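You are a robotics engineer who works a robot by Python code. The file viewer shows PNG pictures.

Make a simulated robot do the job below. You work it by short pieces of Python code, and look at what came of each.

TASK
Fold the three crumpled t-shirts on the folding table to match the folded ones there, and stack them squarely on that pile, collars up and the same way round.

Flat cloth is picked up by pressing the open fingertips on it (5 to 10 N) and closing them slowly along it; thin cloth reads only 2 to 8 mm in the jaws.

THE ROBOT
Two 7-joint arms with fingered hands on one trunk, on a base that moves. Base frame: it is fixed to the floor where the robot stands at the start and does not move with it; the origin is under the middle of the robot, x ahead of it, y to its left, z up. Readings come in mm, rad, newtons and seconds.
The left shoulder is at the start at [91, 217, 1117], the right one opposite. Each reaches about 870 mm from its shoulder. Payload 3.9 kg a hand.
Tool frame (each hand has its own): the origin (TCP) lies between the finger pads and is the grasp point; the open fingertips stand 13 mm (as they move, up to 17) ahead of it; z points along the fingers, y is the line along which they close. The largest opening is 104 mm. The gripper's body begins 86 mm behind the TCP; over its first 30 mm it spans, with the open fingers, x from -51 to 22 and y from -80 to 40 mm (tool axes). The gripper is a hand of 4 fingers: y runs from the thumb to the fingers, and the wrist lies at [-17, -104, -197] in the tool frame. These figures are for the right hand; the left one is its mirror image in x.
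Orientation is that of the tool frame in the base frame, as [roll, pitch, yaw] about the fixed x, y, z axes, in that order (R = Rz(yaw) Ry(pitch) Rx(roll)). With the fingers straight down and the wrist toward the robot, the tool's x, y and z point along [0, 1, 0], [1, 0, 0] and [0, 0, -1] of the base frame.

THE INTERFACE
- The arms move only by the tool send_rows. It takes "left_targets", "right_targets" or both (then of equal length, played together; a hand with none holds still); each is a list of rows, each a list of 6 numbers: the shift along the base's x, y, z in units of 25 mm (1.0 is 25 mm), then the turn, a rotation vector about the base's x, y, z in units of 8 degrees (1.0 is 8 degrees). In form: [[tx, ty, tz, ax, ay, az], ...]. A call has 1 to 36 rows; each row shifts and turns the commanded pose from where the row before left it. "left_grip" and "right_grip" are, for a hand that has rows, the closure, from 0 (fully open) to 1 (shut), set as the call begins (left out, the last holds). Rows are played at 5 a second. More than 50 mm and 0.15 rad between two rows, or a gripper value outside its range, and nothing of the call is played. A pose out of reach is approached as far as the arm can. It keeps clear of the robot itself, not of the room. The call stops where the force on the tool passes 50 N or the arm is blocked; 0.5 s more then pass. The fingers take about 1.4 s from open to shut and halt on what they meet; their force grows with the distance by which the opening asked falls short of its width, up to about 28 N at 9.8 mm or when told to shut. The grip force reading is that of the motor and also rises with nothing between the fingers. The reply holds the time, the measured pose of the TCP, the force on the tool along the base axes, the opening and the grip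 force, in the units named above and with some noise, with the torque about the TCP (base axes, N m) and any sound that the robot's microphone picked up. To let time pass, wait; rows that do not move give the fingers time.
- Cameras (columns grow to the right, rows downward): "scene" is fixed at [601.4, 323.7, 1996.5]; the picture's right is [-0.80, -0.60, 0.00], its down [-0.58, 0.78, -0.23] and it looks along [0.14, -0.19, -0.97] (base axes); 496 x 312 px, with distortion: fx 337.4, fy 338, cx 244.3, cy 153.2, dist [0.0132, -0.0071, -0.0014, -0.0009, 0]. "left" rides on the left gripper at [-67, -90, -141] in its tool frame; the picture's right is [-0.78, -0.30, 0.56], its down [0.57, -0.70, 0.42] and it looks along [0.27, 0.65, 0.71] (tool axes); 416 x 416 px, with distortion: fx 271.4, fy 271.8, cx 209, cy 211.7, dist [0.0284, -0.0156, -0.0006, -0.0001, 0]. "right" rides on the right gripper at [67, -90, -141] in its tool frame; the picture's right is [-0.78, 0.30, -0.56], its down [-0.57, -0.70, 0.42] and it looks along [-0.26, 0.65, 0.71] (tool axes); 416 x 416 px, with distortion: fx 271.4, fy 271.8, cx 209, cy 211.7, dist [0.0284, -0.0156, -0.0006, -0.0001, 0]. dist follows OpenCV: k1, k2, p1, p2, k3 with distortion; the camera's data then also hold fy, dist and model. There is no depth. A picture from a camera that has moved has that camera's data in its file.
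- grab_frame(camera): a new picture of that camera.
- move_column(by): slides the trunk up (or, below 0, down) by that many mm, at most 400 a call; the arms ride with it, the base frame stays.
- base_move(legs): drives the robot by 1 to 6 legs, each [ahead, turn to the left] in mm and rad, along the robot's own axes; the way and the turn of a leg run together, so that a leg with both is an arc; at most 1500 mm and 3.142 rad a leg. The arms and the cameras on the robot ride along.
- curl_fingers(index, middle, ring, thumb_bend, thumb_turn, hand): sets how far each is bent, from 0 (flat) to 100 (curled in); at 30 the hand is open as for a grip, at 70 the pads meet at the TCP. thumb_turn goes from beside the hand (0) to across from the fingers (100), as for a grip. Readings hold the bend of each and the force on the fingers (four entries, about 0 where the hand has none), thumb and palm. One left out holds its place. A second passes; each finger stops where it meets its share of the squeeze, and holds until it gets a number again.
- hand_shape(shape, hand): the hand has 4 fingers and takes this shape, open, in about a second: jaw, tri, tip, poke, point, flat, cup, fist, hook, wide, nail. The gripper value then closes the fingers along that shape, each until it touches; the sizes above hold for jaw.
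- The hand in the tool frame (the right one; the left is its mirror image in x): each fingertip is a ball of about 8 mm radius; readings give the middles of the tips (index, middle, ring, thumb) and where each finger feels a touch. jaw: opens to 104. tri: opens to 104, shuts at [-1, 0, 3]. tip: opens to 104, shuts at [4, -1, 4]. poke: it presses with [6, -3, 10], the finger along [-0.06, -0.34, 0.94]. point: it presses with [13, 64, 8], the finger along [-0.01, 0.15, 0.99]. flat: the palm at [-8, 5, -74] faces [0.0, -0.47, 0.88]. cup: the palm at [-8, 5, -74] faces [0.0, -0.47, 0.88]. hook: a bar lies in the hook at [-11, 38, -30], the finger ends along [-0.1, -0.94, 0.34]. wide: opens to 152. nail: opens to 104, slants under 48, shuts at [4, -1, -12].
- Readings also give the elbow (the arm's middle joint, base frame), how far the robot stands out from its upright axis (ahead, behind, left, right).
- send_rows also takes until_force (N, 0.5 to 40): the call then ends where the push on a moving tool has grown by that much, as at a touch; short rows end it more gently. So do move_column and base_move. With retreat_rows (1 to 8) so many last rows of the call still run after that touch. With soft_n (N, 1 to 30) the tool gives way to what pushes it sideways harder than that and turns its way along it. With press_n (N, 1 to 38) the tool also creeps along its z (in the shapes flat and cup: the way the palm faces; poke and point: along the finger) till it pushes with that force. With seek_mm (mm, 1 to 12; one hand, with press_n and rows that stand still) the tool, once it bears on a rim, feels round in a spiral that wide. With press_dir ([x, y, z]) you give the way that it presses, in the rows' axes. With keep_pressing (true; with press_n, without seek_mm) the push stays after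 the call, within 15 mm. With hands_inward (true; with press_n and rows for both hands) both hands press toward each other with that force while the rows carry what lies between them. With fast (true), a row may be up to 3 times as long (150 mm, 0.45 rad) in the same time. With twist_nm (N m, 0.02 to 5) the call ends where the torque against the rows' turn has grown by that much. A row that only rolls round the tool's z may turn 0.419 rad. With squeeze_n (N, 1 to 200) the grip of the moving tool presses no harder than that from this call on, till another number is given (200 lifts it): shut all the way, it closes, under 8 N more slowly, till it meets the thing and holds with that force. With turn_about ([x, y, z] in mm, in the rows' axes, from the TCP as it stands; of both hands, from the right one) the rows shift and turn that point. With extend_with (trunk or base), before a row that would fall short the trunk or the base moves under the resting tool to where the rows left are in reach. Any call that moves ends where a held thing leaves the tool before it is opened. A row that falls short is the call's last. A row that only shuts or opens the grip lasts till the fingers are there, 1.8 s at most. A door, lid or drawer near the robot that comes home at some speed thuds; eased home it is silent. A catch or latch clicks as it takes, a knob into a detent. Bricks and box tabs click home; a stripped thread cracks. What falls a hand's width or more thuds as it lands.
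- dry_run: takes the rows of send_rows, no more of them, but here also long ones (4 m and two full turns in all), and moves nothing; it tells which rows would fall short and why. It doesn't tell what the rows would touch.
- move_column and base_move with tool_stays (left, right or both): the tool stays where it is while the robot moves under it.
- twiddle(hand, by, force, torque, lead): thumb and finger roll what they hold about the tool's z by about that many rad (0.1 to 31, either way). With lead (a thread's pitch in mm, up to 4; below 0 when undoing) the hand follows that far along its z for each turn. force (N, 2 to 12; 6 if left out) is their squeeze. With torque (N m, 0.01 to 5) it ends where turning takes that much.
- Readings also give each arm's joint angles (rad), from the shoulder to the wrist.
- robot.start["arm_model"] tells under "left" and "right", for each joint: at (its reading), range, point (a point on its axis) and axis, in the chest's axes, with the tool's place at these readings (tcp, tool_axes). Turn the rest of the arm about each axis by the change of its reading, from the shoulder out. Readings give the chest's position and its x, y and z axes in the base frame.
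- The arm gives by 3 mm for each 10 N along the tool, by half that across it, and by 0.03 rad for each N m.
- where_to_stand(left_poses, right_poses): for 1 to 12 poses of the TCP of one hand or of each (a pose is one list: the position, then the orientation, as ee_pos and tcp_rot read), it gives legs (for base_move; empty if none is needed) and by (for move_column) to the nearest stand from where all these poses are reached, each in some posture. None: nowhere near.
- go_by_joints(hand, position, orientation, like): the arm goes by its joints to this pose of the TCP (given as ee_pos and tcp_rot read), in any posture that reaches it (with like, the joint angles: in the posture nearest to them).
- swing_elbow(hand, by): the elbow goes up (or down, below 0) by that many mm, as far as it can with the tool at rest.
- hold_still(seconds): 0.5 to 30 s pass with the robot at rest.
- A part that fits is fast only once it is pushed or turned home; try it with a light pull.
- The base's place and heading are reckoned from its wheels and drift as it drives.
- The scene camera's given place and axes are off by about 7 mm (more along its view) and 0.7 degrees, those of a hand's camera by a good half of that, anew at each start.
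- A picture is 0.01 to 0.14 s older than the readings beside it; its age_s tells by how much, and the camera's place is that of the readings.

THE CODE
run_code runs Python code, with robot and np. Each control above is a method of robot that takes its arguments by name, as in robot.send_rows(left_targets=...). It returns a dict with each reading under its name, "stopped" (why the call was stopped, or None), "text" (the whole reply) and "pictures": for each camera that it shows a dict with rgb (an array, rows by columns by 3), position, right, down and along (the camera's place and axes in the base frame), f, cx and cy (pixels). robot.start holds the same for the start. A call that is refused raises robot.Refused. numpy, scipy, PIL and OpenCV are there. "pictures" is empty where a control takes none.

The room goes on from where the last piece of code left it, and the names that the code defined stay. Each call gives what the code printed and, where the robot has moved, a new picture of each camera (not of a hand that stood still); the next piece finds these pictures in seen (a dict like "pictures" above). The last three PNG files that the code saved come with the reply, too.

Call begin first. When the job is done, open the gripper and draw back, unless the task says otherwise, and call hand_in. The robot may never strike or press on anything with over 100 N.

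Request:
begin()

```text
The code runs in /workdir/runs/start0.
t: 0.0
left_ee_pos: [600.5, 60.5, 1025.7]
left_tcp_rot: [3.14, 0.0, 1.57]
left_ft_force: [-0.7, 0.5, -0.1]
left_moment: [0.01, -0.01, -0.04]
left_width: 103.8
left_finger_force: 0.0
left_shape: jaw
left_bend: [30.0, 30.0, 30.0, 30.0, 98.0]
left_finger forces: [0.0, 0.1, 0.0, 0.0, 0.0, 0.0]
left_fingertips: [[-12.2, 59.0, 3.0], [11.5, 60.3, 4.0], [35.8, 59.6, -0.7], [-0.1, -60.0, 0.5]]
left_joint angles: [1.581, 1.007, -1.141, 1.625, -1.888, 1.393, -2.161]
left_elbow: [328.5, 370.5, 1179.3]
right_ee_pos: [414.3, -409.4, 1051.7]
right_tcp_rot: [3.141, 0.0, 1.572]
right_ft_force: [-0.2, -0.4, -1.0]
right_moment: [0.01, 0.02, 0.02]
right_width: 103.7
right_finger_force: 0.1
right_shape: jaw
right_bend: [30.0, 30.0, 30.0, 30.0, 98.0]
right_finger forces: [0.1, 0.0, 0.0, 0.0, 0.1, 0.1]
right_fingertips: [[12.1, 58.4, 2.9], [-10.9, 60.6, 4.1], [-34.7, 59.2, 0.6], [0.2, -59.5, 1.4]]
right_joint angles: [0.89, 2.56, -1.03, 2.101, -0.787, 0.75, 2.934]
right_elbow: [-32.2, -414.4, 1286.7]
trunk travel left (down, up): [-550.0, 390.0]
robot x, y, heading: [0.5, 0.3, 0.001]
stands out: [678.0, 235.0, 440.0, 531.0]
chest position: [-0.1, -0.7, 1096.9]
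chest axes: [[1.0, 0.0, -0.0001], [0.0, 1.0, 0.0001], [0.0001, -0.0001, 1.0]]
at 0 s; pictures: scene, right, left
```

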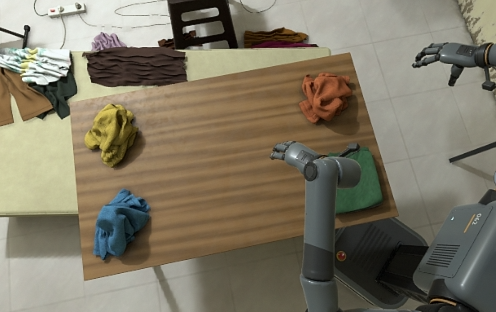

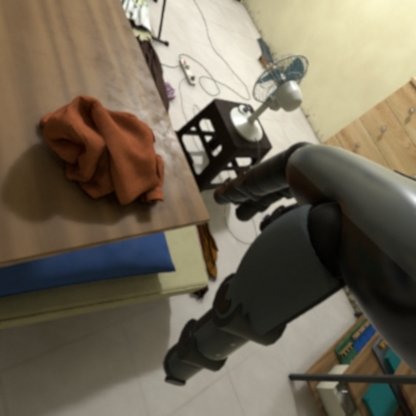

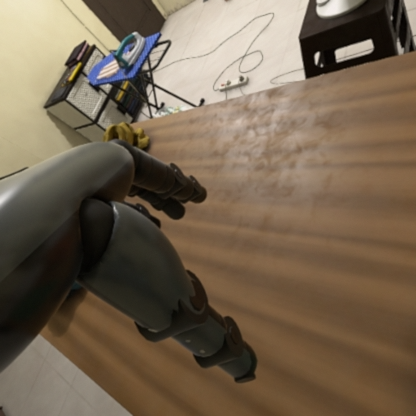

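```python
import cv2, numpy as np, time, os
from PIL import Image
print(robot.start.keys())
P=robot.start['pictures']
for k,v in P.items():
    print(k,{a:(b if a!='rgb' else b.shape) for a,b in v.items()})
def up(img,s=3,box=None,name='a.png'):
    if box is not None: img=img[box[1]:box[3],box[0]:box[2]]
    im=cv2.resize(np.asarray(img),None,fx=s,fy=s,interpolation=cv2.INTER_CUBIC)
    Image.fromarray(im).save(name); return im
up(P['scene']['rgb'],3,name='scene.png')
print(robot.start['arm_model'])
print(os.getcwd())
```

```text
dict_keys(['stopped', 'text', 't', 'left_ee_pos', 'left_tcp_rot', 'left_ft_force', 'left_moment', 'left_width', 'left_finger_force', 'left_shape', 'left_bend', 'left_finger forces', 'left_fingertips', 'left_joint angles', 'left_elbow', 'right_ee_pos', 'right_tcp_rot', 'right_ft_force', 'right_moment', 'right_width', 'right_finger_force', 'right_shape', 'right_bend', 'right_finger forces', 'right_fingertips', 'right_joint angles', 'right_elbow', 'trunk travel left (down, up)', 'robot x, y, heading', 'stands out', 'chest position', 'chest axes', 'pictures', 'arm_model'])
scene {'position': array([ 601.4,  323.7, 1996.5]), 'right': array([-0.8009, -0.5989,  0.    ]), 'down': array([-0.5822,  0.7785, -0.2344]), 'along': array([ 0.1404, -0.1877, -0.9721]), 'f': 337.4, 'cx': 244.3, 'cy': 153.2, 'fy': 338.0, 'dist': array([ 0.0132, -0.0071, -0.0014, -0.0009,  0.    ]), 'model': 'radial', 'age_s': 0.049, 'rgb': (312, 496, 3)}
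right {'position': array([ 324.7, -344.2, 1191.9]), 'right': array([ 0.2964, -0.776 ,  0.5567]), 'down': array([-0.7016, -0.5724, -0.4244]), 'along': array([ 0.648 , -0.2648, -0.7141]), 'f': 271.4, 'cx': 209.0, 'cy': 211.7, 'fy': 271.8, 'dist': array([ 0.0284, -0.0156, -0.0006, -0.0001,  0.    ]), 'model': 'radial', 'age_s': 0.049, 'rgb': (416, 416, 3)}
left {'position': array([ 511.7,   -7.5, 1165.3]), 'right': array([-0.2963, -0.7758, -0.5572]), 'down': array([-0.7024,  0.5723, -0.4233]), 'along': array([ 0.6473,  0.2658, -0.7145]), 'f': 271.4, 'cx': 209.0, 'cy': 211.7, 'fy': 271.8, 'dist': array([ 0.0284, -0.0156, -0.0006, -0.0001,  0.    ]), 'model': 'radial', 'age_s': 0.027, 'rgb': (416, 416, 3)}
{'left': {'at': [1.58162, 1.0074, -1.1411, 1.62455, -1.88897, 1.39365, -2.16159], 'range': [[-1.15192, 2.96706], [-0.40143, 2.56563], [-2.56563, 2.56563], [0.03491, 2.51327], [-2.86234, 2.86234], [-2.00713, 2.00713], [-3.00197, 3.00197]], 'point': [[69.8, 153.6, 0.1], [90.4, 217.0, 19.9], [156.3, 270.7, 37.2], [327.6, 372.5, 83.7], [410.5, 300.5, 110.5], [495.9, 76.8, 123.6], [529.0, 76.8, 79.6]], 'axis': [[0.0, -0.9554, -0.2954], [-0.0109, -0.2954, 0.9553], [-0.76, -0.6184, -0.1999], [0.2806, -0.0348, -0.9592], [-0.5446, 0.8172, -0.189], [0.6629, 0.5574, 0.4999], [-0.6018, -0.0006, 0.7987]], 'slides': [False, False, False, False, False, False, False], 'tcp': [600.4, 60.1, -73.0], 'tool_axes': [[-0.0007, 1.0, 0.0002], [1.0, 0.0007, -0.0001], [-0.0001, 0.0002, -1.0]]}, 'right': {'at': [0.88977, 2.56005, -1.0294, 2.10103, -0.78767, 0.75032, 2.93442], 'range': [[-1.15192, 2.96706], [-0.40143, 2.56563], [-2.56563, 2.56563], [0.03491, 2.51327], [-2.86234, 2.86234], [-2.00713, 2.00713], [-3.00197, 3.00197]], 'point': [[69.8, -153.5, 0.1], [85.8, -220.7, 7.4], [42.9, -274.4, 60.3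], [-32.1, -415.3, 188.3], [73.9, -454.5, 186.2], [309.6, -426.7, 151.4], [342.7, -426.7, 107.5]], 'axis': [[0.0, -0.9553, 0.2956], [-0.6295, -0.2297, -0.7423], [-0.4941, -0.6189, 0.6105], [0.2305, 0.5839, 0.7784], [0.9731, -0.1402, -0.1829], [0.1643, 0.9787, 0.1235], [0.6015, -0.0001, -0.7989]], 'slides': [False, False, False, False, False, False, False], 'tcp': [413.9, -409.9, -45.2], 'tool_axes': [[0.0, 1.0, -0.0002], [1.0, 0.0, -0.0004], [-0.0004, -0.0002, -1.0]]}}
/workdir/runs/start0
at 0 s; pictures: scene.png
```

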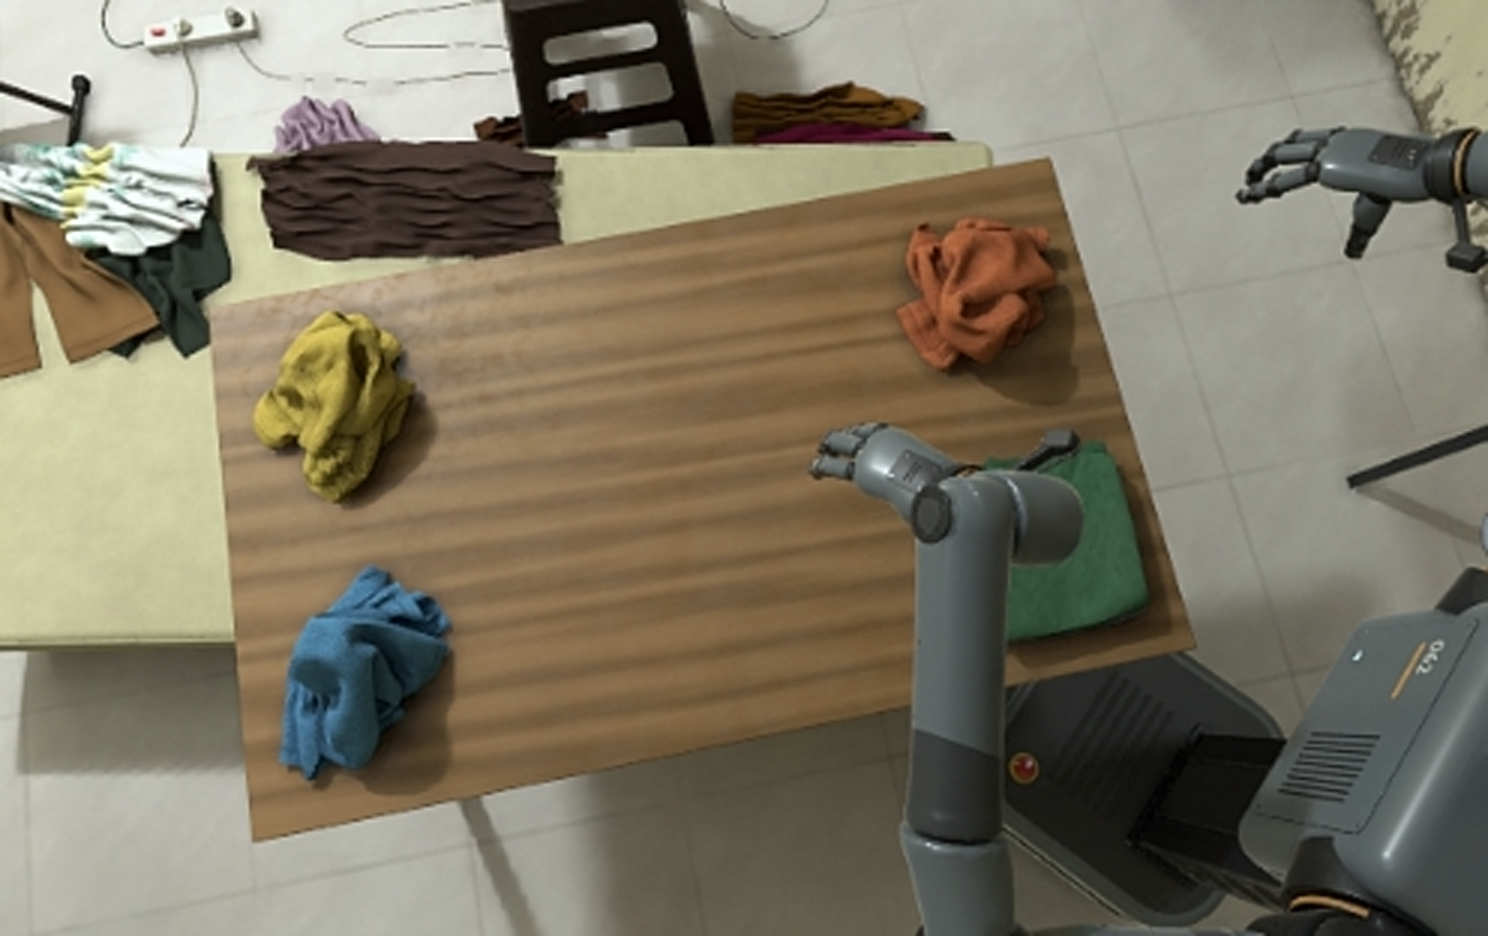

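```python
def ray(c,u,v):
    K=np.array([[c['f'],0,c['cx']],[0,c['fy'],c['cy']],[0,0,1.]])
    p=cv2.undistortPoints(np.array([[[u,v]]],float),K,np.array(c['dist']))[0,0]
    d=p[0]*np.array(c['right'])+p[1]*np.array(c['down'])+np.array(c['along'])
    return np.array(c['position']),d/np.linalg.norm(d)
def onz(c,u,v,z):
    o,d=ray(c,u,v); return o+d*(z-o[2])/d[2]
def tri(obs):
    A=np.zeros((3,3));b=np.zeros(3);rs=[]
    for c,u,v in obs:
        o,d=ray(c,u,v);M=np.eye(3)-np.outer(d,d);A+=M;b+=M@o;rs.append((o,M))
    p=np.linalg.solve(A,b);return p,[np.linalg.norm(M@(p-o)) for o,M in rs]
def proj(c,X):
    X=np.asarray(X,float);d=X-np.array(c['position'])
    x=d@np.array(c['right']);y=d@np.array(c['down']);z=d@np.array(c['along'])
    z=np.where(z<1,1e-3,z)
    x=x/z;y=y/z;k1,k2,p1,p2,k3=c['dist'];r2=x*x+y*y
    r2c=np.minimum(r2,2.5)
    f=1+k1*r2c+k2*r2c**2
    xd=x*f+2*p1*x*y+p2*(r2+2*x*x);yd=y*f+p1*(r2+2*y*y)+2*p2*x*y
    return np.stack([c['f']*xd+c['cx'],c['fy']*yd+c['cy']],-1)
S0=P['scene']
print(tri([(S0,1051/3-.33,157/3-.33),(P['right'],209,219)]))
cor=[(1051,157),(1196,648),(253,842),(208,307)]
for z in (700,750,800):
    C=np.array([onz(S0,u/3-.33,v/3-.33,z) for u,v in cor]);print(z,C.round(),np.linalg.norm(C-np.roll(C,1,0),axis=1).round())
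up(P['right']['rgb'],2,name='r.png');up(P['left']['rgb'],2,name='l.png')
```

```text
(array([ 688.78946004, -504.73400639,  769.93285548]), [np.float64(2.4258348470115947), np.float64(2.425834847011603)])
700 [[ 693. -549.  700.]
 [ 177.  -81.  700.]
 [ 969.  798.  700.]
 [1490.  330.  700.]] [1187.  697. 1183.  700.]
750 [[ 689. -515.  750.]
 [ 193.  -65.  750.]
 [ 955.  780.  750.]
 [1456.  330.  750.]] [1141.  670. 1138.  673.]
800 [[ 686. -482.  800.]
 [ 210.  -50.  800.]
 [ 941.  761.  800.]
 [1421.  330.  800.]] [1095.  643. 1092.  646.]
at 0 s; pictures: r.png, l.png
```

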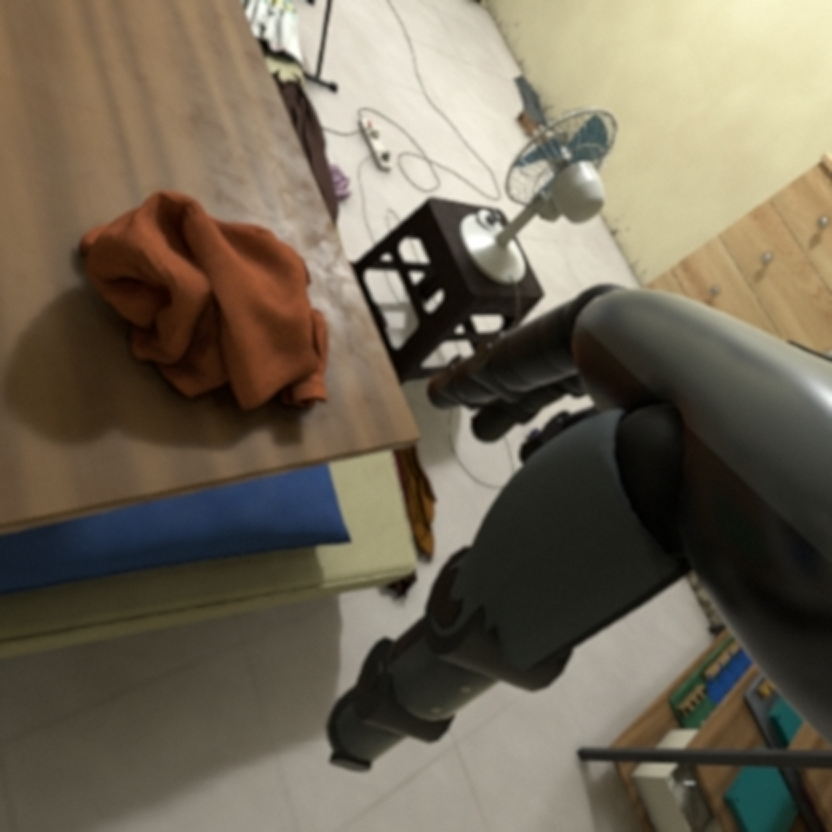

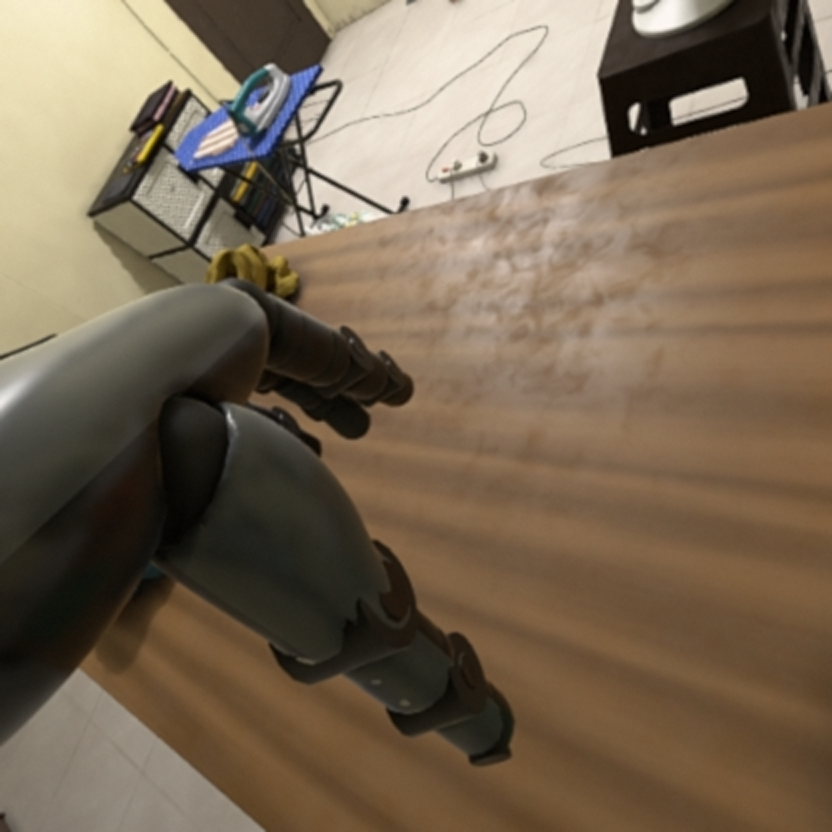

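```python
from scipy.spatial.transform import Rotation as Rot
ST={'r':robot.start}
def upd(r):
    ST['r']=r; return r
def pos(h): return np.array(ST['r'][h+'_ee_pos'],float)
def rot(h): return Rot.from_euler('xyz',ST['r'][h+'_tcp_rot'])
def brief(r=None):
    r=r or ST['r']
    print('t',r['t'],'stopped',r['stopped'])
    for h in ('left','right'):
        print(' ',h,np.round(r[h+'_ee_pos']),np.round(r[h+'_tcp_rot'],2),'F',r[h+'_ft_force'],'w',r[h+'_width'],'gf',r[h+'_finger_force'],'elb',np.round(r[h+'_elbow']))
def mkrows(p0,R0,p1,R1,n):
    d=(np.array(p1)-p0)/n/25.
    a=(R1*R0.inv()).as_rotvec()/n/np.radians(8)
    return [list(map(float,np.r_[d,a])) for _ in range(n)]
def nsteps(p0,R0,p1,R1,step,astep):
    return max(1,int(np.ceil(np.linalg.norm(np.array(p1)-p0)/step)),int(np.ceil((R1*R0.inv()).magnitude()/astep)))
def go(L=None,R=None,step=40,astep=0.13,dry=False,**kw):
    # L,R=(pos,Rot or None) in base frame
    tg={}
    for h,t in (('left',L),('right',R)):
        if t is not None:
            tg[h]=(pos(h),rot(h),pos(h) if t[0] is None else np.array(t[0],float),rot(h) if t[1] is None else t[1])
    n=max(nsteps(*v,step,astep) for v in tg.values())
    rows={h+'_targets':mkrows(*v,n) for h,v in tg.items()}
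    if dry:
        r=robot.dry_run(**{k:v[:36] for k,v in rows.items()});print(r['text']);return r
    for i in range(0,n,36):
        r=upd(robot.send_rows(**{k:v[i:i+36] for k,v in rows.items()},**kw))
        if r['stopped']: print('STOP',r['stopped']);break
    return r
def grab(c):
    r=robot.grab_frame(camera=c); return r['pictures'][c]
r=go(L=([350,380,1200],None),dry=True)
print(robot.start['text'][:200])
```

```text
every row is in reach
left fingertips at the last pose, as now bent (base frame): [[409.0, 367.0, 1195.0], [410.0, 390.0, 1194.0], [410.0, 414.0, 1198.0], [290.0, 379.0, 1197.0]]
t: 0.0
left_ee_pos: [600.5, 60.5, 1025.7]
left_tcp_rot: [3.14, 0.0, 1.57]
left_ft_force: [-0.7, 0.5, -0.1]
left_moment: [0.01, -0.01, -0.04]
left_width: 103.8
left_finger_force: 0.0
left_shape: jaw
le
at 0 s; pictures: scene
```

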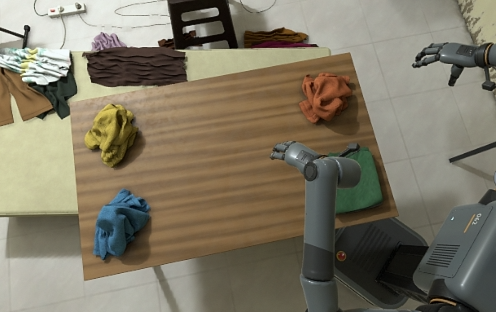

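```python
r=go(L=([400,450,1150],None));brief()
S=grab('scene');up(S['rgb'],3,name='scene.png');up(S['rgb'],8,box=(290,125,410,235),name='pile.png')
```

```text
t 4.0 stopped None
  left [ 420.  410. 1138.] [3.14 0.   1.57] F [-0.4, -0.3, 0.5] w 103.8 gf 0.1 elb [  56.  501. 1123.]
  right [ 414. -409. 1052.] [3.14 0.   1.57] F [0.0, -1.3, 1.0] w 103.7 gf 0.0 elb [ -32. -416. 1286.]
at 4 s; pictures: scene, left, scene.png, pile.png
```

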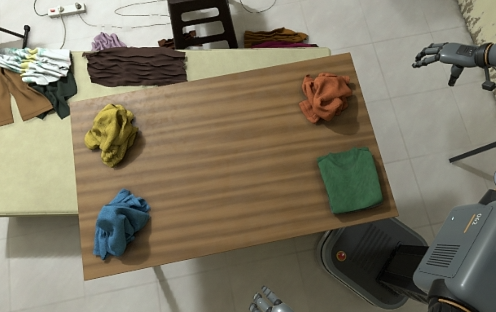

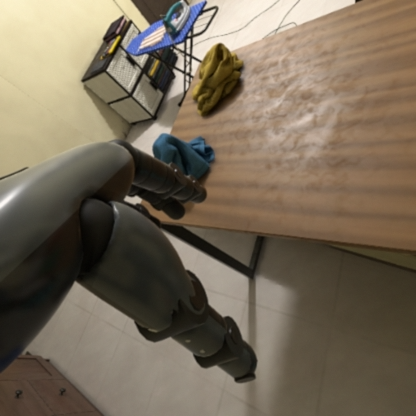

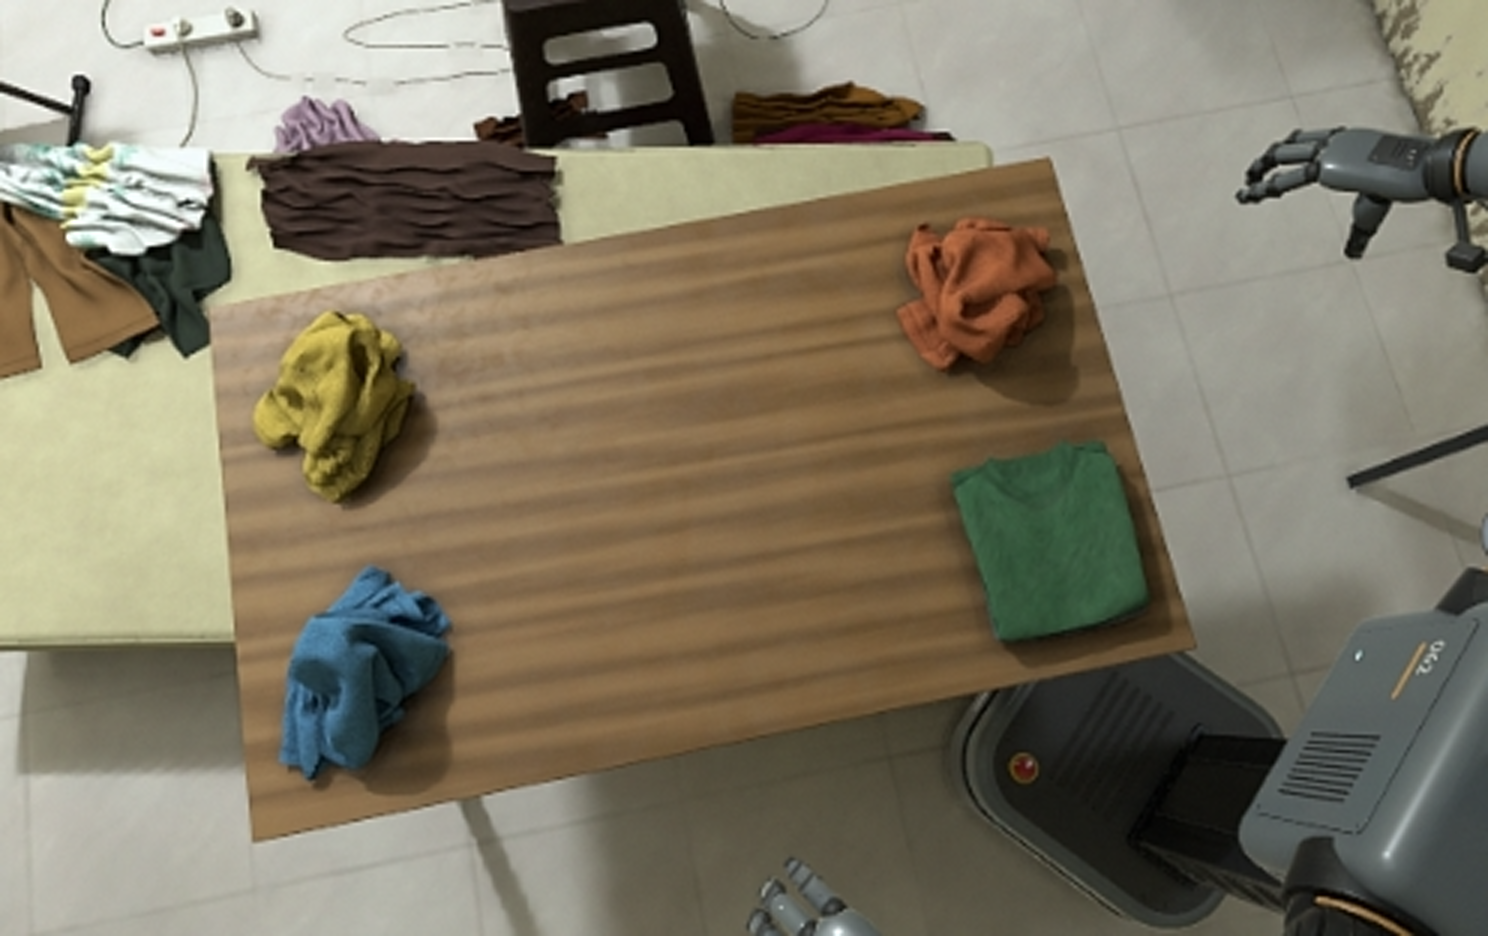

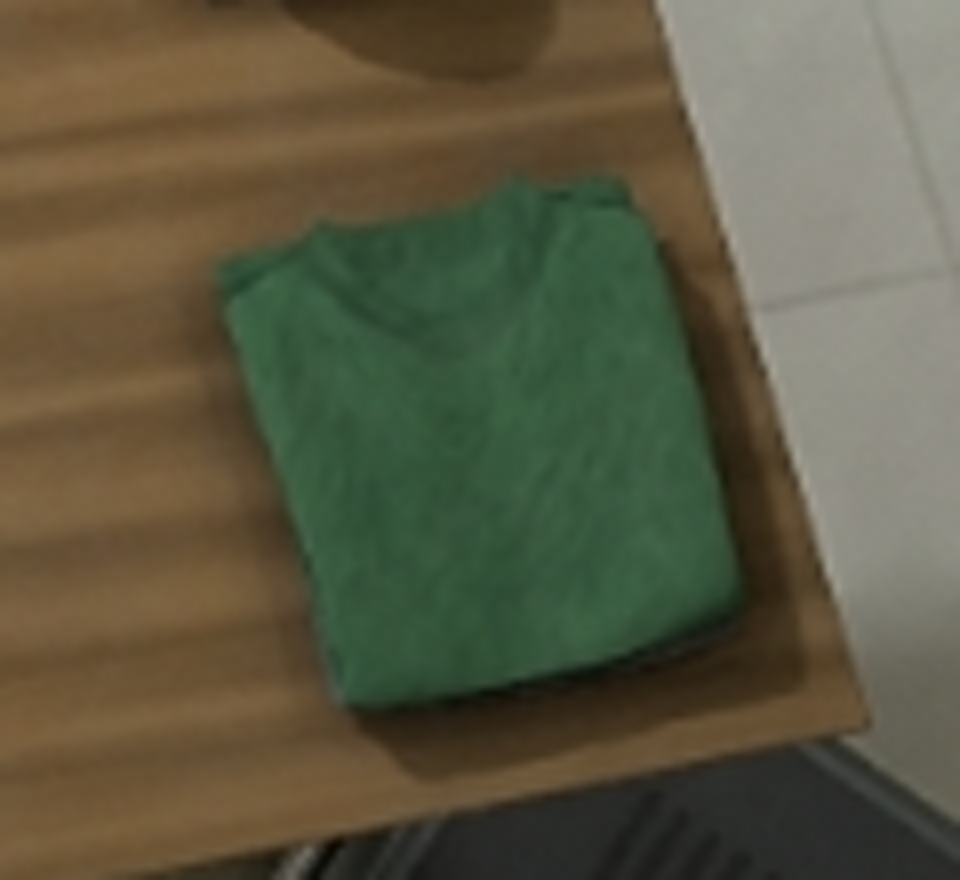

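```python
print(r['text'])
r=upd(robot.hold_still(seconds=1));brief()
```

```text
t: 4.0
left_ee_pos: [420.5, 409.5, 1138.0]
left_tcp_rot: [3.14, 0.004, 1.573]
left_ft_force: [-0.4, -0.3, 0.5]
left_moment: [0.01, 0.01, -0.01]
left_width: 103.8
left_finger_force: 0.1
left_shape: jaw
left_bend: [30.0, 30.0, 30.0, 30.0, 98.0]
left_finger forces: [0.0, 0.0, 0.0, 0.0, 0.0, 0.0]
left_fingertips: [[-12.2, 59.0, 3.0], [11.5, 60.3, 4.0], [35.8, 59.6, -0.7], [-0.1, -60.0, 0.5]]
left_joint angles: [2.782, 2.304, -2.122, 1.88, -1.555, 1.604, -3.011]
left_elbow: [55.7, 501.1, 1123.3]
left hand out of reach, approached as far as the arm can: row 11 (row 11: joint 7 at its end (1 is at the shoulder); short by 8.0 mm and 0.0 rad)
right_ee_pos: [414.4, -409.4, 1051.7]
right_tcp_rot: [3.141, 0.0, 1.572]
right_ft_force: [0.0, -1.3, 1.0]
right_moment: [-0.02, -0.04, 0.0]
right_width: 103.7
right_finger_force: 0.0
right_shape: jaw
right_bend: [30.0, 30.0, 30.0, 30.0, 98.0]
right_finger forces: [0.0, 0.0, 0.0, 0.0, 0.1, 0.0]
right_fingertips: [[12.1, 58.4, 2.9], [-10.9, 60.6, 4.1], [-34.5, 60.1, 0.4], [0.2, -59.5, 1.4]]
right_joint angles: [0.89, 2.559, -1.03, 2.101, -0.789, 0.749, 2.936]
right_elbow: [-31.7, -416.1, 1285.6]
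left joints allow a turn about the tool's z of: [0.0, -1.396]
trunk travel left (down, up): [-550.0, 390.0]
robot x, y, heading: [0.5, 0.3, 0.001]
stands out: [499.0, 235.0, 562.0, 531.0]
chest position: [-0.2, -0.6, 1097.2]
chest axes: [[1.0, -0.0001, -0.0001], [0.0001, 1.0, 0.0], [0.0001, 0.0, 1.0]]
t 5.0 stopped None
  left [ 420.  410. 1138.] [3.14 0.   1.57] F [-0.2, -1.8, 0.5] w 103.8 gf 0.1 elb [  56.  501. 1123.]
  right [ 414. -409. 1052.] [3.14 0.   1.57] F [-0.2, 0.7, 1.2] w 103.7 gf 0.0 elb [ -32. -416. 1286.]
at 5 s; pictures: scene
```

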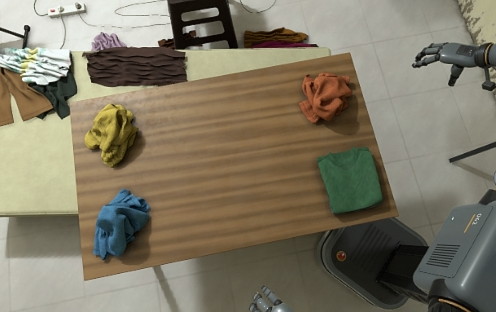

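```python
from scipy.optimize import least_squares
AM=robot.start['arm_model']
def _rod(a,t):
    K=np.array([[0,-a[2],a[1]],[a[2],0,-a[0]],[-a[1],a[0],0]]);return np.eye(3)+np.sin(t)*K+(1-np.cos(t))*K@K
class Arm:
    def __init__(s,h):
        m=AM[h];s.h=h;s.at=np.array(m['at']);s.lo,s.hi=np.array(m['range']).T
        s.pt=np.array(m['point']);s.ax=np.array(m['axis']);s.ax/=np.linalg.norm(s.ax,axis=1)[:,None]
        s.tcp=np.array(m['tcp']);s.R=np.array(m['tool_axes']).T
    def fk(s,q,full=False):
        R=np.eye(3);t=np.zeros(3);pts=[];axs=[]
        for i in range(7):
            pts.append(R@s.pt[i]+t);axs.append(R@s.ax[i])
            Ri=_rod(s.ax[i],q[i]-s.at[i]);ti=s.pt[i]-Ri@s.pt[i]
            t=R@ti+t;R=R@Ri
        p=R@s.tcp+t;Rt=R@s.R
        return (p,Rt,np.array(pts),np.array(axs)) if full else (p,Rt)
    def ik(s,p,Rm,q0,margin=0.03,w=0.0,it=60):
        q=np.clip(np.array(q0,float),s.lo+margin,s.hi-margin);mid=(s.lo+s.hi)/2;half=(s.hi-s.lo)/2
        for k in range(it):
            pp,RR,pts,axs=s.fk(q,True)
            e=np.r_[(p-pp)/300.,Rot.from_matrix(Rm@RR.T).as_rotvec()]
            J=np.r_[np.cross(axs,pp-pts).T/300.,axs.T]
            Jp=J.T@np.linalg.inv(J@J.T+1e-3*np.eye(6))
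            dq=Jp@e
            if w>0 and k<it-8:
                x=(q-mid)/half;dq+=(np.eye(7)-Jp@J)@(-w*x**5)
            elif np.linalg.norm(e)<1e-3: break
            n=np.abs(dq).max()
            if n>0.3:dq*=0.3/n
            q=np.clip(q+dq,s.lo+margin,s.hi-margin)
        pp,RR=s.fk(q)
        return q,np.linalg.norm(p-pp)+300*Rot.from_matrix(Rm@RR.T).magnitude()
ARM={h:Arm(h) for h in('left','right')}
def chest(): 
    r=ST['r'];return np.array(r['chest position']),np.array(r['chest axes']).T
def q_(h): return np.array(ST['r'][h+'_joint angles'])
c,Rc=chest()
for h in ARM:
    p,R,pts,axs=ARM[h].fk(q_(h),True);print(h,c+Rc@p,pos(h));
    p,R,pts,axs=ARM[h].fk(np.zeros(7),True);print(p.round(),R.round(2));print(pts.round());print(axs.round(2))
```

```text
left [ 421.1000706   408.64559077 1137.45236432] [ 420.5  409.6 1138.2]
[  35.  268. -850.] [[ 0.   0.8 -0.6]
 [ 1.  -0.  -0. ]
 [-0.  -0.6 -0.8]]
[[  70.  154.    0.]
 [  70.  223.    0.]
 [  70.  223.  -87.]
 [ 100.  223. -289.]
 [  70.  223. -398.]
 [  70.  285. -630.]
 [  70.  285. -685.]]
[[ 0.   -0.96 -0.3 ]
 [ 1.   -0.    0.  ]
 [-0.    0.    1.  ]
 [-0.   -1.    0.  ]
 [-0.    0.    1.  ]
 [-0.   -1.    0.  ]
 [ 0.    0.    1.  ]]
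right [ 413.99696652 -410.52350445 1051.68583208] [ 414.4 -409.4 1051.6]
[  35. -268. -850.] [[-0.   0.8 -0.6]
 [ 1.  -0.  -0. ]
 [-0.  -0.6 -0.8]]
[[  70. -154.    0.]
 [  70. -223.    0.]
 [  70. -223.  -87.]
 [ 100. -223. -289.]
 [  70. -223. -398.]
 [  70. -285. -630.]
 [  70. -285. -685.]]
[[ 0.   -0.96  0.3 ]
 [-1.   -0.   -0.  ]
 [ 0.   -0.   -1.  ]
 [ 0.   -1.    0.  ]
 [ 0.   -0.   -1.  ]
 [ 0.   -1.    0.  ]
 [ 0.   -0.   -1.  ]]
at 5 s; pictures: none, as the robot has not moved
```

```python
Lc=grab('left');up(Lc['rgb'],3,name='l.png')
ex=np.array([0.742,-0.670,0]);ey=np.array([0.670,0.742,0])
C=np.array([onz(S0,u/3-.33,v/3-.33,770) for u,v in cor]);print(C.round())
ey=(C[2]-C[1]+C[3]-C[0]);ey/=np.linalg.norm(ey);ex=np.array([ey[1],-ey[0],0]);O=(C[1]+C[2])/2;O[2]=0
print(ex,ey,O)
def T(p): p=np.asarray(p,float)-O;return np.stack([p@ex,p@ey,p[...,2]],-1)
def W(p): p=np.asarray(p,float);return O+p[...,0:1]*ex+p[...,1:2]*ey+p[...,2:3]*np.array([0,0,1.])
print(T(C).round())
for uv in [(250,275),(165,225),(340,252),(416,285)]: print(uv,T(onz(Lc,*uv,20)).round())
for uv in [(950,760),(1000,690),(1180,652),(1285,735),(1180,925),(990,830)]: print(uv,onz(S,uv[0]/3,uv[1]/3,200).round())
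for uv in [(1350,482),(1487,432)]: print(uv,onz(S,uv[0]/3,uv[1]/3,0).round())
print(T([0,0,0]))
```

```text
[[ 688. -502.  770.]
 [ 200.  -59.  770.]
 [ 949.  772.  770.]
 [1442.  330.  770.]]
[ 0.74185541 -0.67055988  0.        ] [0.67055988 0.74185541 0.        ] [574.56469384 356.61998909   0.        ]
[[ 660. -561.  770.]
 [   1. -560.  770.]
 [  -1.  560.  770.]
 [ 661.  562.  770.]]
(250, 275) [ 25. 534.  20.]
(165, 225) [ 241. 1302.   20.]
(340, 252) [210. 132.  20.]
(416, 285) [ 123. -137.   20.]
(950, 760) [250. 176. 200.]
(1000, 690) [245.  28. 200.]
(1180, 652) [  30. -214.  200.]
(1285, 735) [-186. -201.  200.]
(1180, 925) [-197.  166.  200.]
(990, 830) [133. 230. 200.]
(1350, 482) [-134. -768.    0.]
(1487, 432) [ -306. -1026.     0.]
[-187.10887001 -649.8404995     0.        ]
at 5 s; pictures: l.png
```

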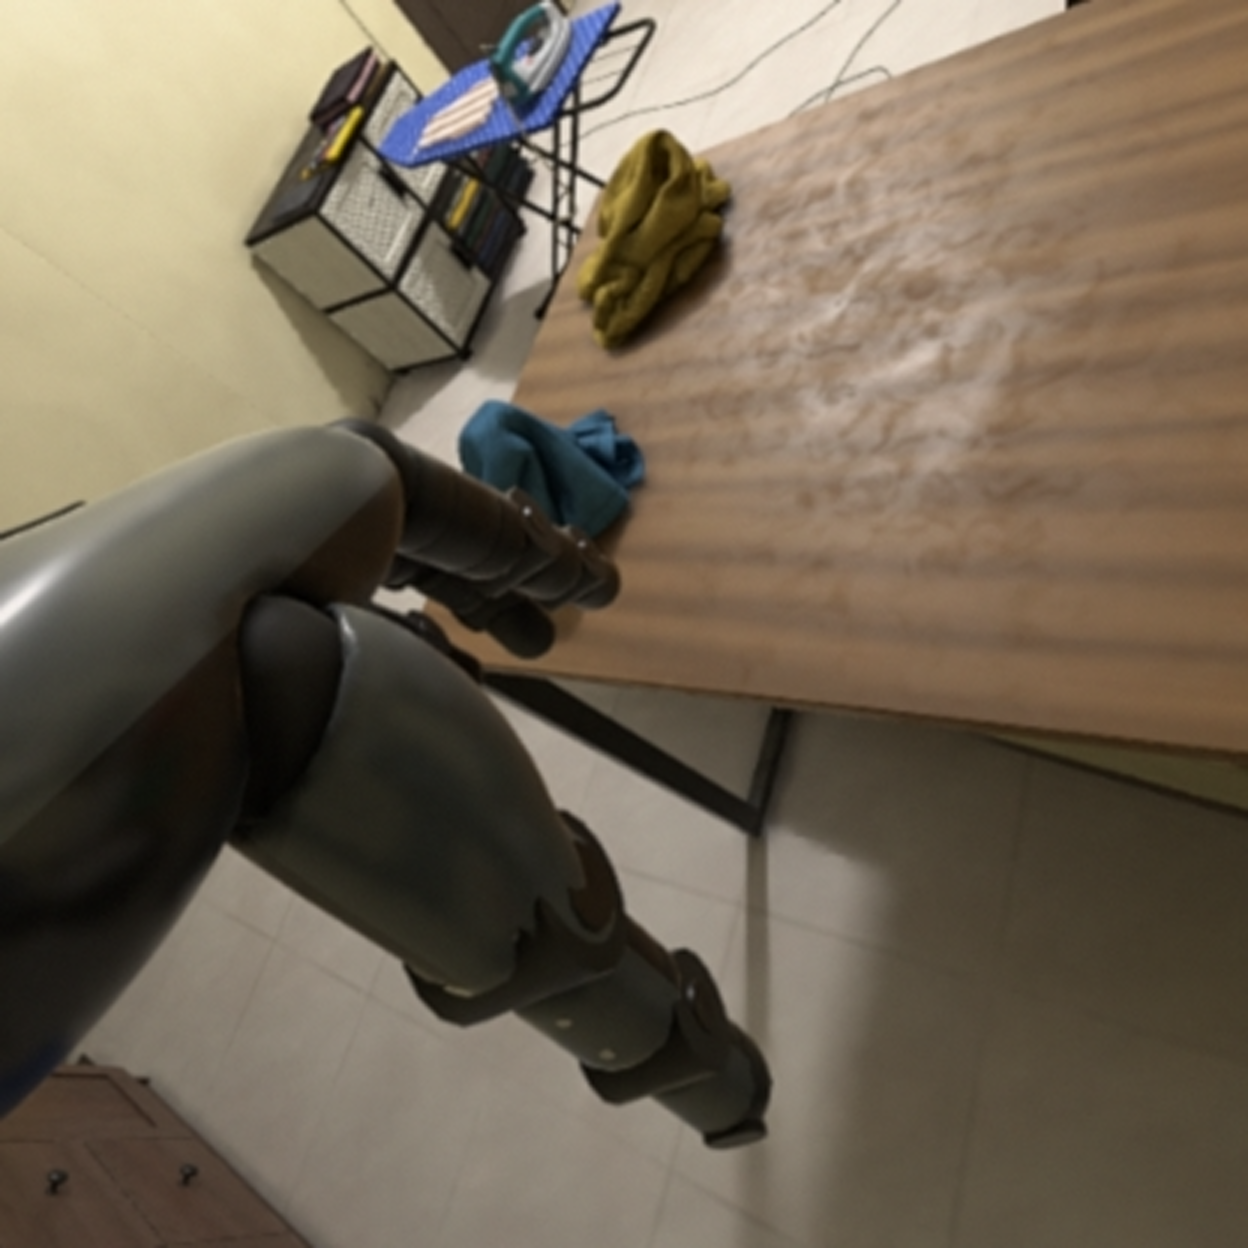

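```python
RD=Rot.from_matrix(np.array([[0,1,0],[1,0,0],[0,0,-1.]]).T)
def Rz(d): return Rot.from_euler('z',d,degrees=True)
def Ry(d): return Rot.from_euler('y',d,degrees=True)
def Rx(d): return Rot.from_euler('x',d,degrees=True)
def short(r):
    for l in r['text'].split('\n'):
        if 'reach' in l or 'stop' in l or 'sound' in l or 'heard' in l: print('  !',l)
r=go(L=([330,480,1138],Rz(80)*RD));short(r)
A=grab('left');up(A['rgb'],2,name='a.png')
r=go(L=([150,560,1138],Rz(150)*RD),dry=True)
```

```text
left hand would fall short: row 5, 6, 7, 8, 9, 10 (row 5: joint 2, 6 at its end (1 is at the shoulder); short by 8.0 mm and 0.052 rad; another posture of the arm reaches the last pose; with extend_with the robot looks for a place from which the rows are in reach)
left fingertips at the last pose, as now bent (base frame): [[104.0, 602.0, 1135.0], [91.0, 583.0, 1135.0], [79.0, 562.0, 1139.0], [201.0, 532.0, 1138.0]]
at 8 s; pictures: scene, left, a.png
```

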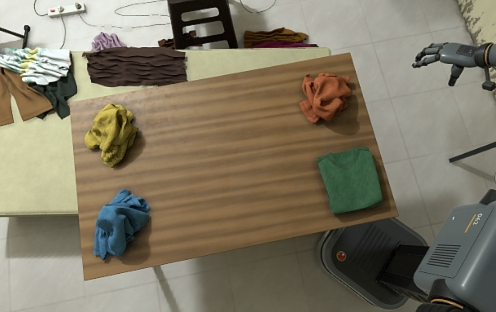

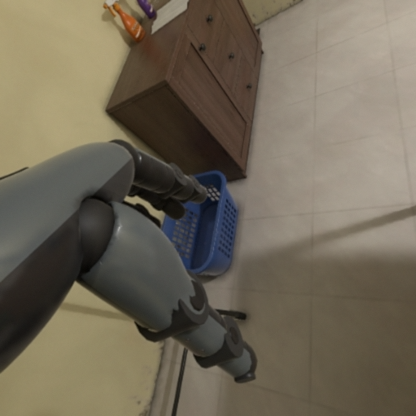

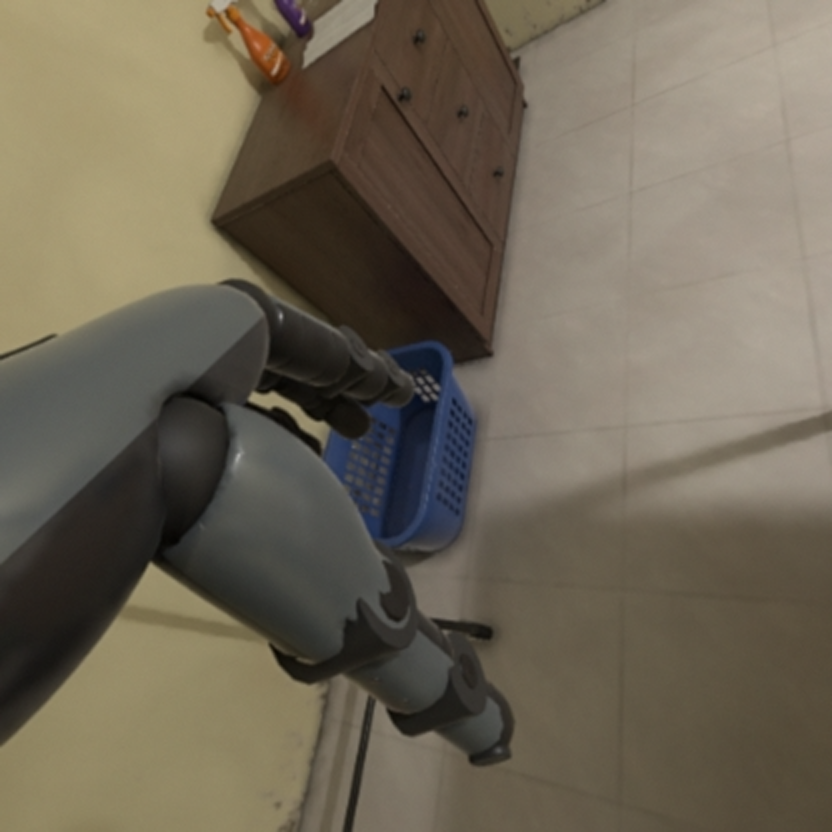

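```python
for n,uv,z in [('cab',(492,355),0),('cab2',(524,105),0),('bask',(460,535),0),('bask2',(476,420),0),('rack',(492,633),0),('rackb',(372,700),60),('rackb',(350,830),60),('wall',(340,680),0),('wall',(310,830),0)]:
    p=onz(A,uv[0]/2,uv[1]/2,z);print(n,p.round(),T(p).round())
print(T(onz(S,1350/3,482/3,0)),T(onz(S,1487/3,432/3,0)))
for uv in [(1375,40),(1487,280)]: print('wall r',T(onz(S,uv[0]/3,uv[1]/3,0)))
brief()
```

```text
cab [ 439. 1598.    0.] [-933.  830.    0.]
cab2 [1238. 2488.    0.] [-937. 2026.    0.]
bask [  27. 1182.    0.] [-960.  245.    0.]
bask2 [ 267. 1446.    0.] [-959.  602.    0.]
rack [-41. 915.   0.] [-831.    2.    0.]
rackb [-385.  959.   60.] [-1115.  -196.    60.]
rackb [-561.  757.   60.] [-1111.  -465.    60.]
wall [-495. 1094.    0.] [-1287.  -170.     0.]
wall [-723.  836.    0.] [-1284.  -515.     0.]
[  228.64017651 -1309.36447703     0.        ] [ 2.73795494e+02 -1.61619154e+03  2.27373675e-13]
wall r [ 1.18260764e+03 -1.69743202e+03 -2.27373675e-13]
wall r [  587.8647778  -1735.69662967     0.        ]
t 7.7 stopped None
  left [ 331.  479. 1136.] [-3.14  0.    2.97] F [0.3, 0.6, -0.2] w 103.8 gf 0.1 elb [-1.000e+00  4.840e+02  1.197e+03]
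  right [ 414. -410. 1051.] [-3.14  0.    1.57] F [0.5, -0.5, -0.1] w 103.7 gf 0.0 elb [ -32. -412. 1286.]
at 8 s; pictures: none, as the robot has not moved
```

```python
rng=np.random.default_rng(0)
def sols(h,p,Rm,n=24):
    a=ARM[h];out=[]
    for i in range(n):
        q,e=a.ik(np.array(p,float),Rm,rng.uniform(a.lo,a.hi),w=0.5,it=70)
        if e<2 and not any(np.abs(q-o).max()<0.5 for o in out): out.append(q)
    return out
def marg(h,q): a=ARM[h];return np.minimum(q-a.lo,a.hi-q).min()
t0=time.time()
for yaw in (0,45,90):
  for p in ([500,-200,-320],[500,-200,100]):
    print(yaw,p)
    for q in sols('right',p,(Rz(yaw)*RD).as_matrix()):
        print('   ',q.round(2),round(marg('right',q),2),ARM['right'].fk(q,True)[2][3].round())
print(time.time()-t0)
```

```text
0 [500, -200, -320]
    [ 1.05  1.43 -1.3   2.1  -2.32  0.94 -1.92] 0.41 [ 222. -478.   18.]
    [ 0.61  1.36 -1.12  2.31  0.43 -1.08  1.4 ] 0.2 [ 187. -488.  -48.]
    [ 0.04  0.59 -0.42  2.23  0.18 -1.44  0.68] 0.28 [ 109. -373. -246.]
0 [500, -200, 100]
    [-0.37  2.3   1.05  1.98  1.93 -1.29  0.92] 0.26 [ 128. -425.  199.]
    [ 1.94  1.6  -1.18  2.14  1.72 -1.52  1.02] 0.37 [ 183. -459.  153.]
    [ 1.97  1.56 -1.27  1.76 -1.43  1.52 -2.47] 0.48 [ 191. -454.  157.]
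45 [500, -200, -320]
    [ 1.13  1.5  -1.57  1.88 -1.34  0.42  2.76] 0.24 [ 208. -484.   35.]
    [ 0.15  1.02 -0.4   2.19  1.01 -1.06 -0.01] 0.33 [ 135. -462. -154.]
    [ 0.11  0.69 -0.04  1.85 -2.09  1.3   2.61] 0.39 [ 131. -405. -218.]
    [ 0.79  1.51 -1.22  2.23  1.09 -0.55  0.32] 0.28 [ 184. -494.    3.]
45 [500, -200, 100]
    [ 1.48  1.54 -0.68  1.94  2.03 -1.45  0.15] 0.56 [ 203. -469.  110.]
    [ 2.59 -0.23  2.09  1.58 -1.52 -1.85 -1.39] 0.15 [231. -29. 206.]
    [ 2.06  1.62 -1.56  1.63 -0.92  1.3   2.84] 0.16 [ 178. -460.  156.]
    [-0.21  2.41  0.45  1.56 -0.4   1.13  2.56] 0.15 [ 125. -409.  216.]
    [-0.56  2.26  1.19  1.76  2.35 -1.21 -0.07] 0.3 [ 141. -435.  183.]
90 [500, -200, -320]
    [ 0.4   0.98 -0.43  1.91  1.59 -1.36 -0.93] 0.61 [ 194. -447. -142.]
    [ 0.95  1.31 -1.33  1.58 -0.9   0.94  1.67] 0.93 [ 235. -469.  -16.]
    [ 1.91 -0.31  2.54  1.91  1.86  1.66  0.3 ] 0.03 [330. -53.  39.]
90 [500, -200, 100]
    [ 1.92  1.42 -1.52  1.35 -0.59  1.61  2.03] 0.4 [ 232. -435.  152.]
    [ 1.51  1.32 -0.67  1.6   2.33 -1.73 -0.61] 0.28 [ 258. -440.  101.]
    [-0.66  2.53  0.76  1.22 -0.15  1.56  1.77] 0.03 [ 193. -386.  202.]
    [-0.88  2.46  1.44  1.33  2.7  -1.59 -0.93] 0.1 [ 200. -400.  183.]
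4.088327884674072
at 8 s; pictures: none, as the robot has not moved
```

```python
def eul(R): return [float(x) for x in R.as_euler('xyz')]
q0=np.array([1.0,1.3,-0.7,2.1,1.6,-1.3,0.15])
for h,s in(('right',-1),('left',1)):
    p=np.array([440,s*240,1100.]);R=Rz(-s*45)*RD
    c,Rc=chest();q,e=ARM[h].ik(Rc.T@(p-c),Rc.T@R.as_matrix(),q0,w=0.3);print(h,q.round(2),e)
    try:
        r=upd(robot.go_by_joints(hand=h,position=list(map(float,p)),orientation=eul(R),like=list(map(float,q))));short(r);print(q_(h))
    except robot.Refused as ex_: print('refused',ex_)
brief();print(ST['r']['stands out'])
```

```text
right [ 1.16  2.03 -0.62  2.29  2.26 -1.08 -0.06] 0.11722906953167114
[ 1.1    2.035 -0.559  2.285  2.285 -1.082 -0.066]
left [ 1.18  2.03 -0.63  2.29  2.27 -1.09 -0.06] 0.11562652596154993
[ 1.121  2.035 -0.579  2.286  2.279 -1.084 -0.065]
t 17.1 stopped None
  left [ 439.  239. 1099.] [3.14 0.   0.79] F [-0.4, 0.5, -0.2] w 103.9 gf 0.1 elb [  71.  488. 1228.]
  right [ 440. -240. 1100.] [ 3.14 -0.    2.36] F [0.3, 0.2, 0.0] w 103.9 gf 0.0 elb [  71. -484. 1225.]
[521.0, 235.0, 563.0, 563.0]
at 17 s; pictures: scene, right, left
```

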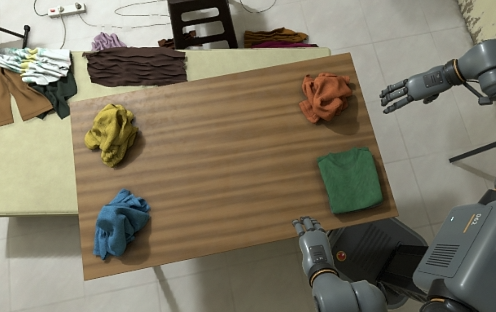

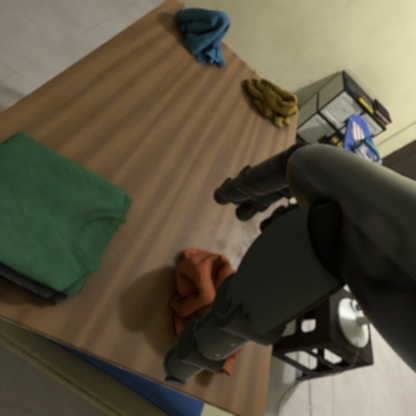

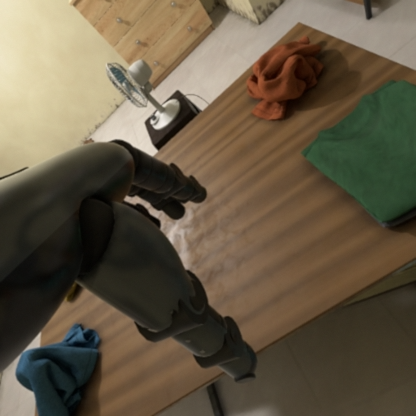

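```python
PL=dict(seen)
up(PL['right']['rgb'],5,box=(0,120,150,330),name='a.png');up(PL['left']['rgb'],6,box=(290,65,416,240),name='b.png')
for h in('left','right'):
    r=upd(robot.swing_elbow(hand=h,by=-300));short(r)
brief();print(r['stands out'],q_('left'))
```

```text
! left hand out of reach, approached as far as the arm can: row 1
  ! right hand out of reach, approached as far as the arm can: row 1
t 22.6 stopped None
  left [ 439.  239. 1099.] [-3.14 -0.    0.79] F [0.5, -0.5, -0.2] w 103.9 gf 0.0 elb [  93.  497. 1188.]
  right [ 440. -241. 1100.] [ 3.14 -0.    2.36] F [0.4, 0.2, 1.3] w 103.9 gf 0.1 elb [  88. -497. 1191.]
[521.0, 235.0, 569.0, 570.0] [ 2.927  2.049 -2.419  2.313  2.014 -1.206  0.019]
at 23 s; pictures: scene, a.png, b.png
```

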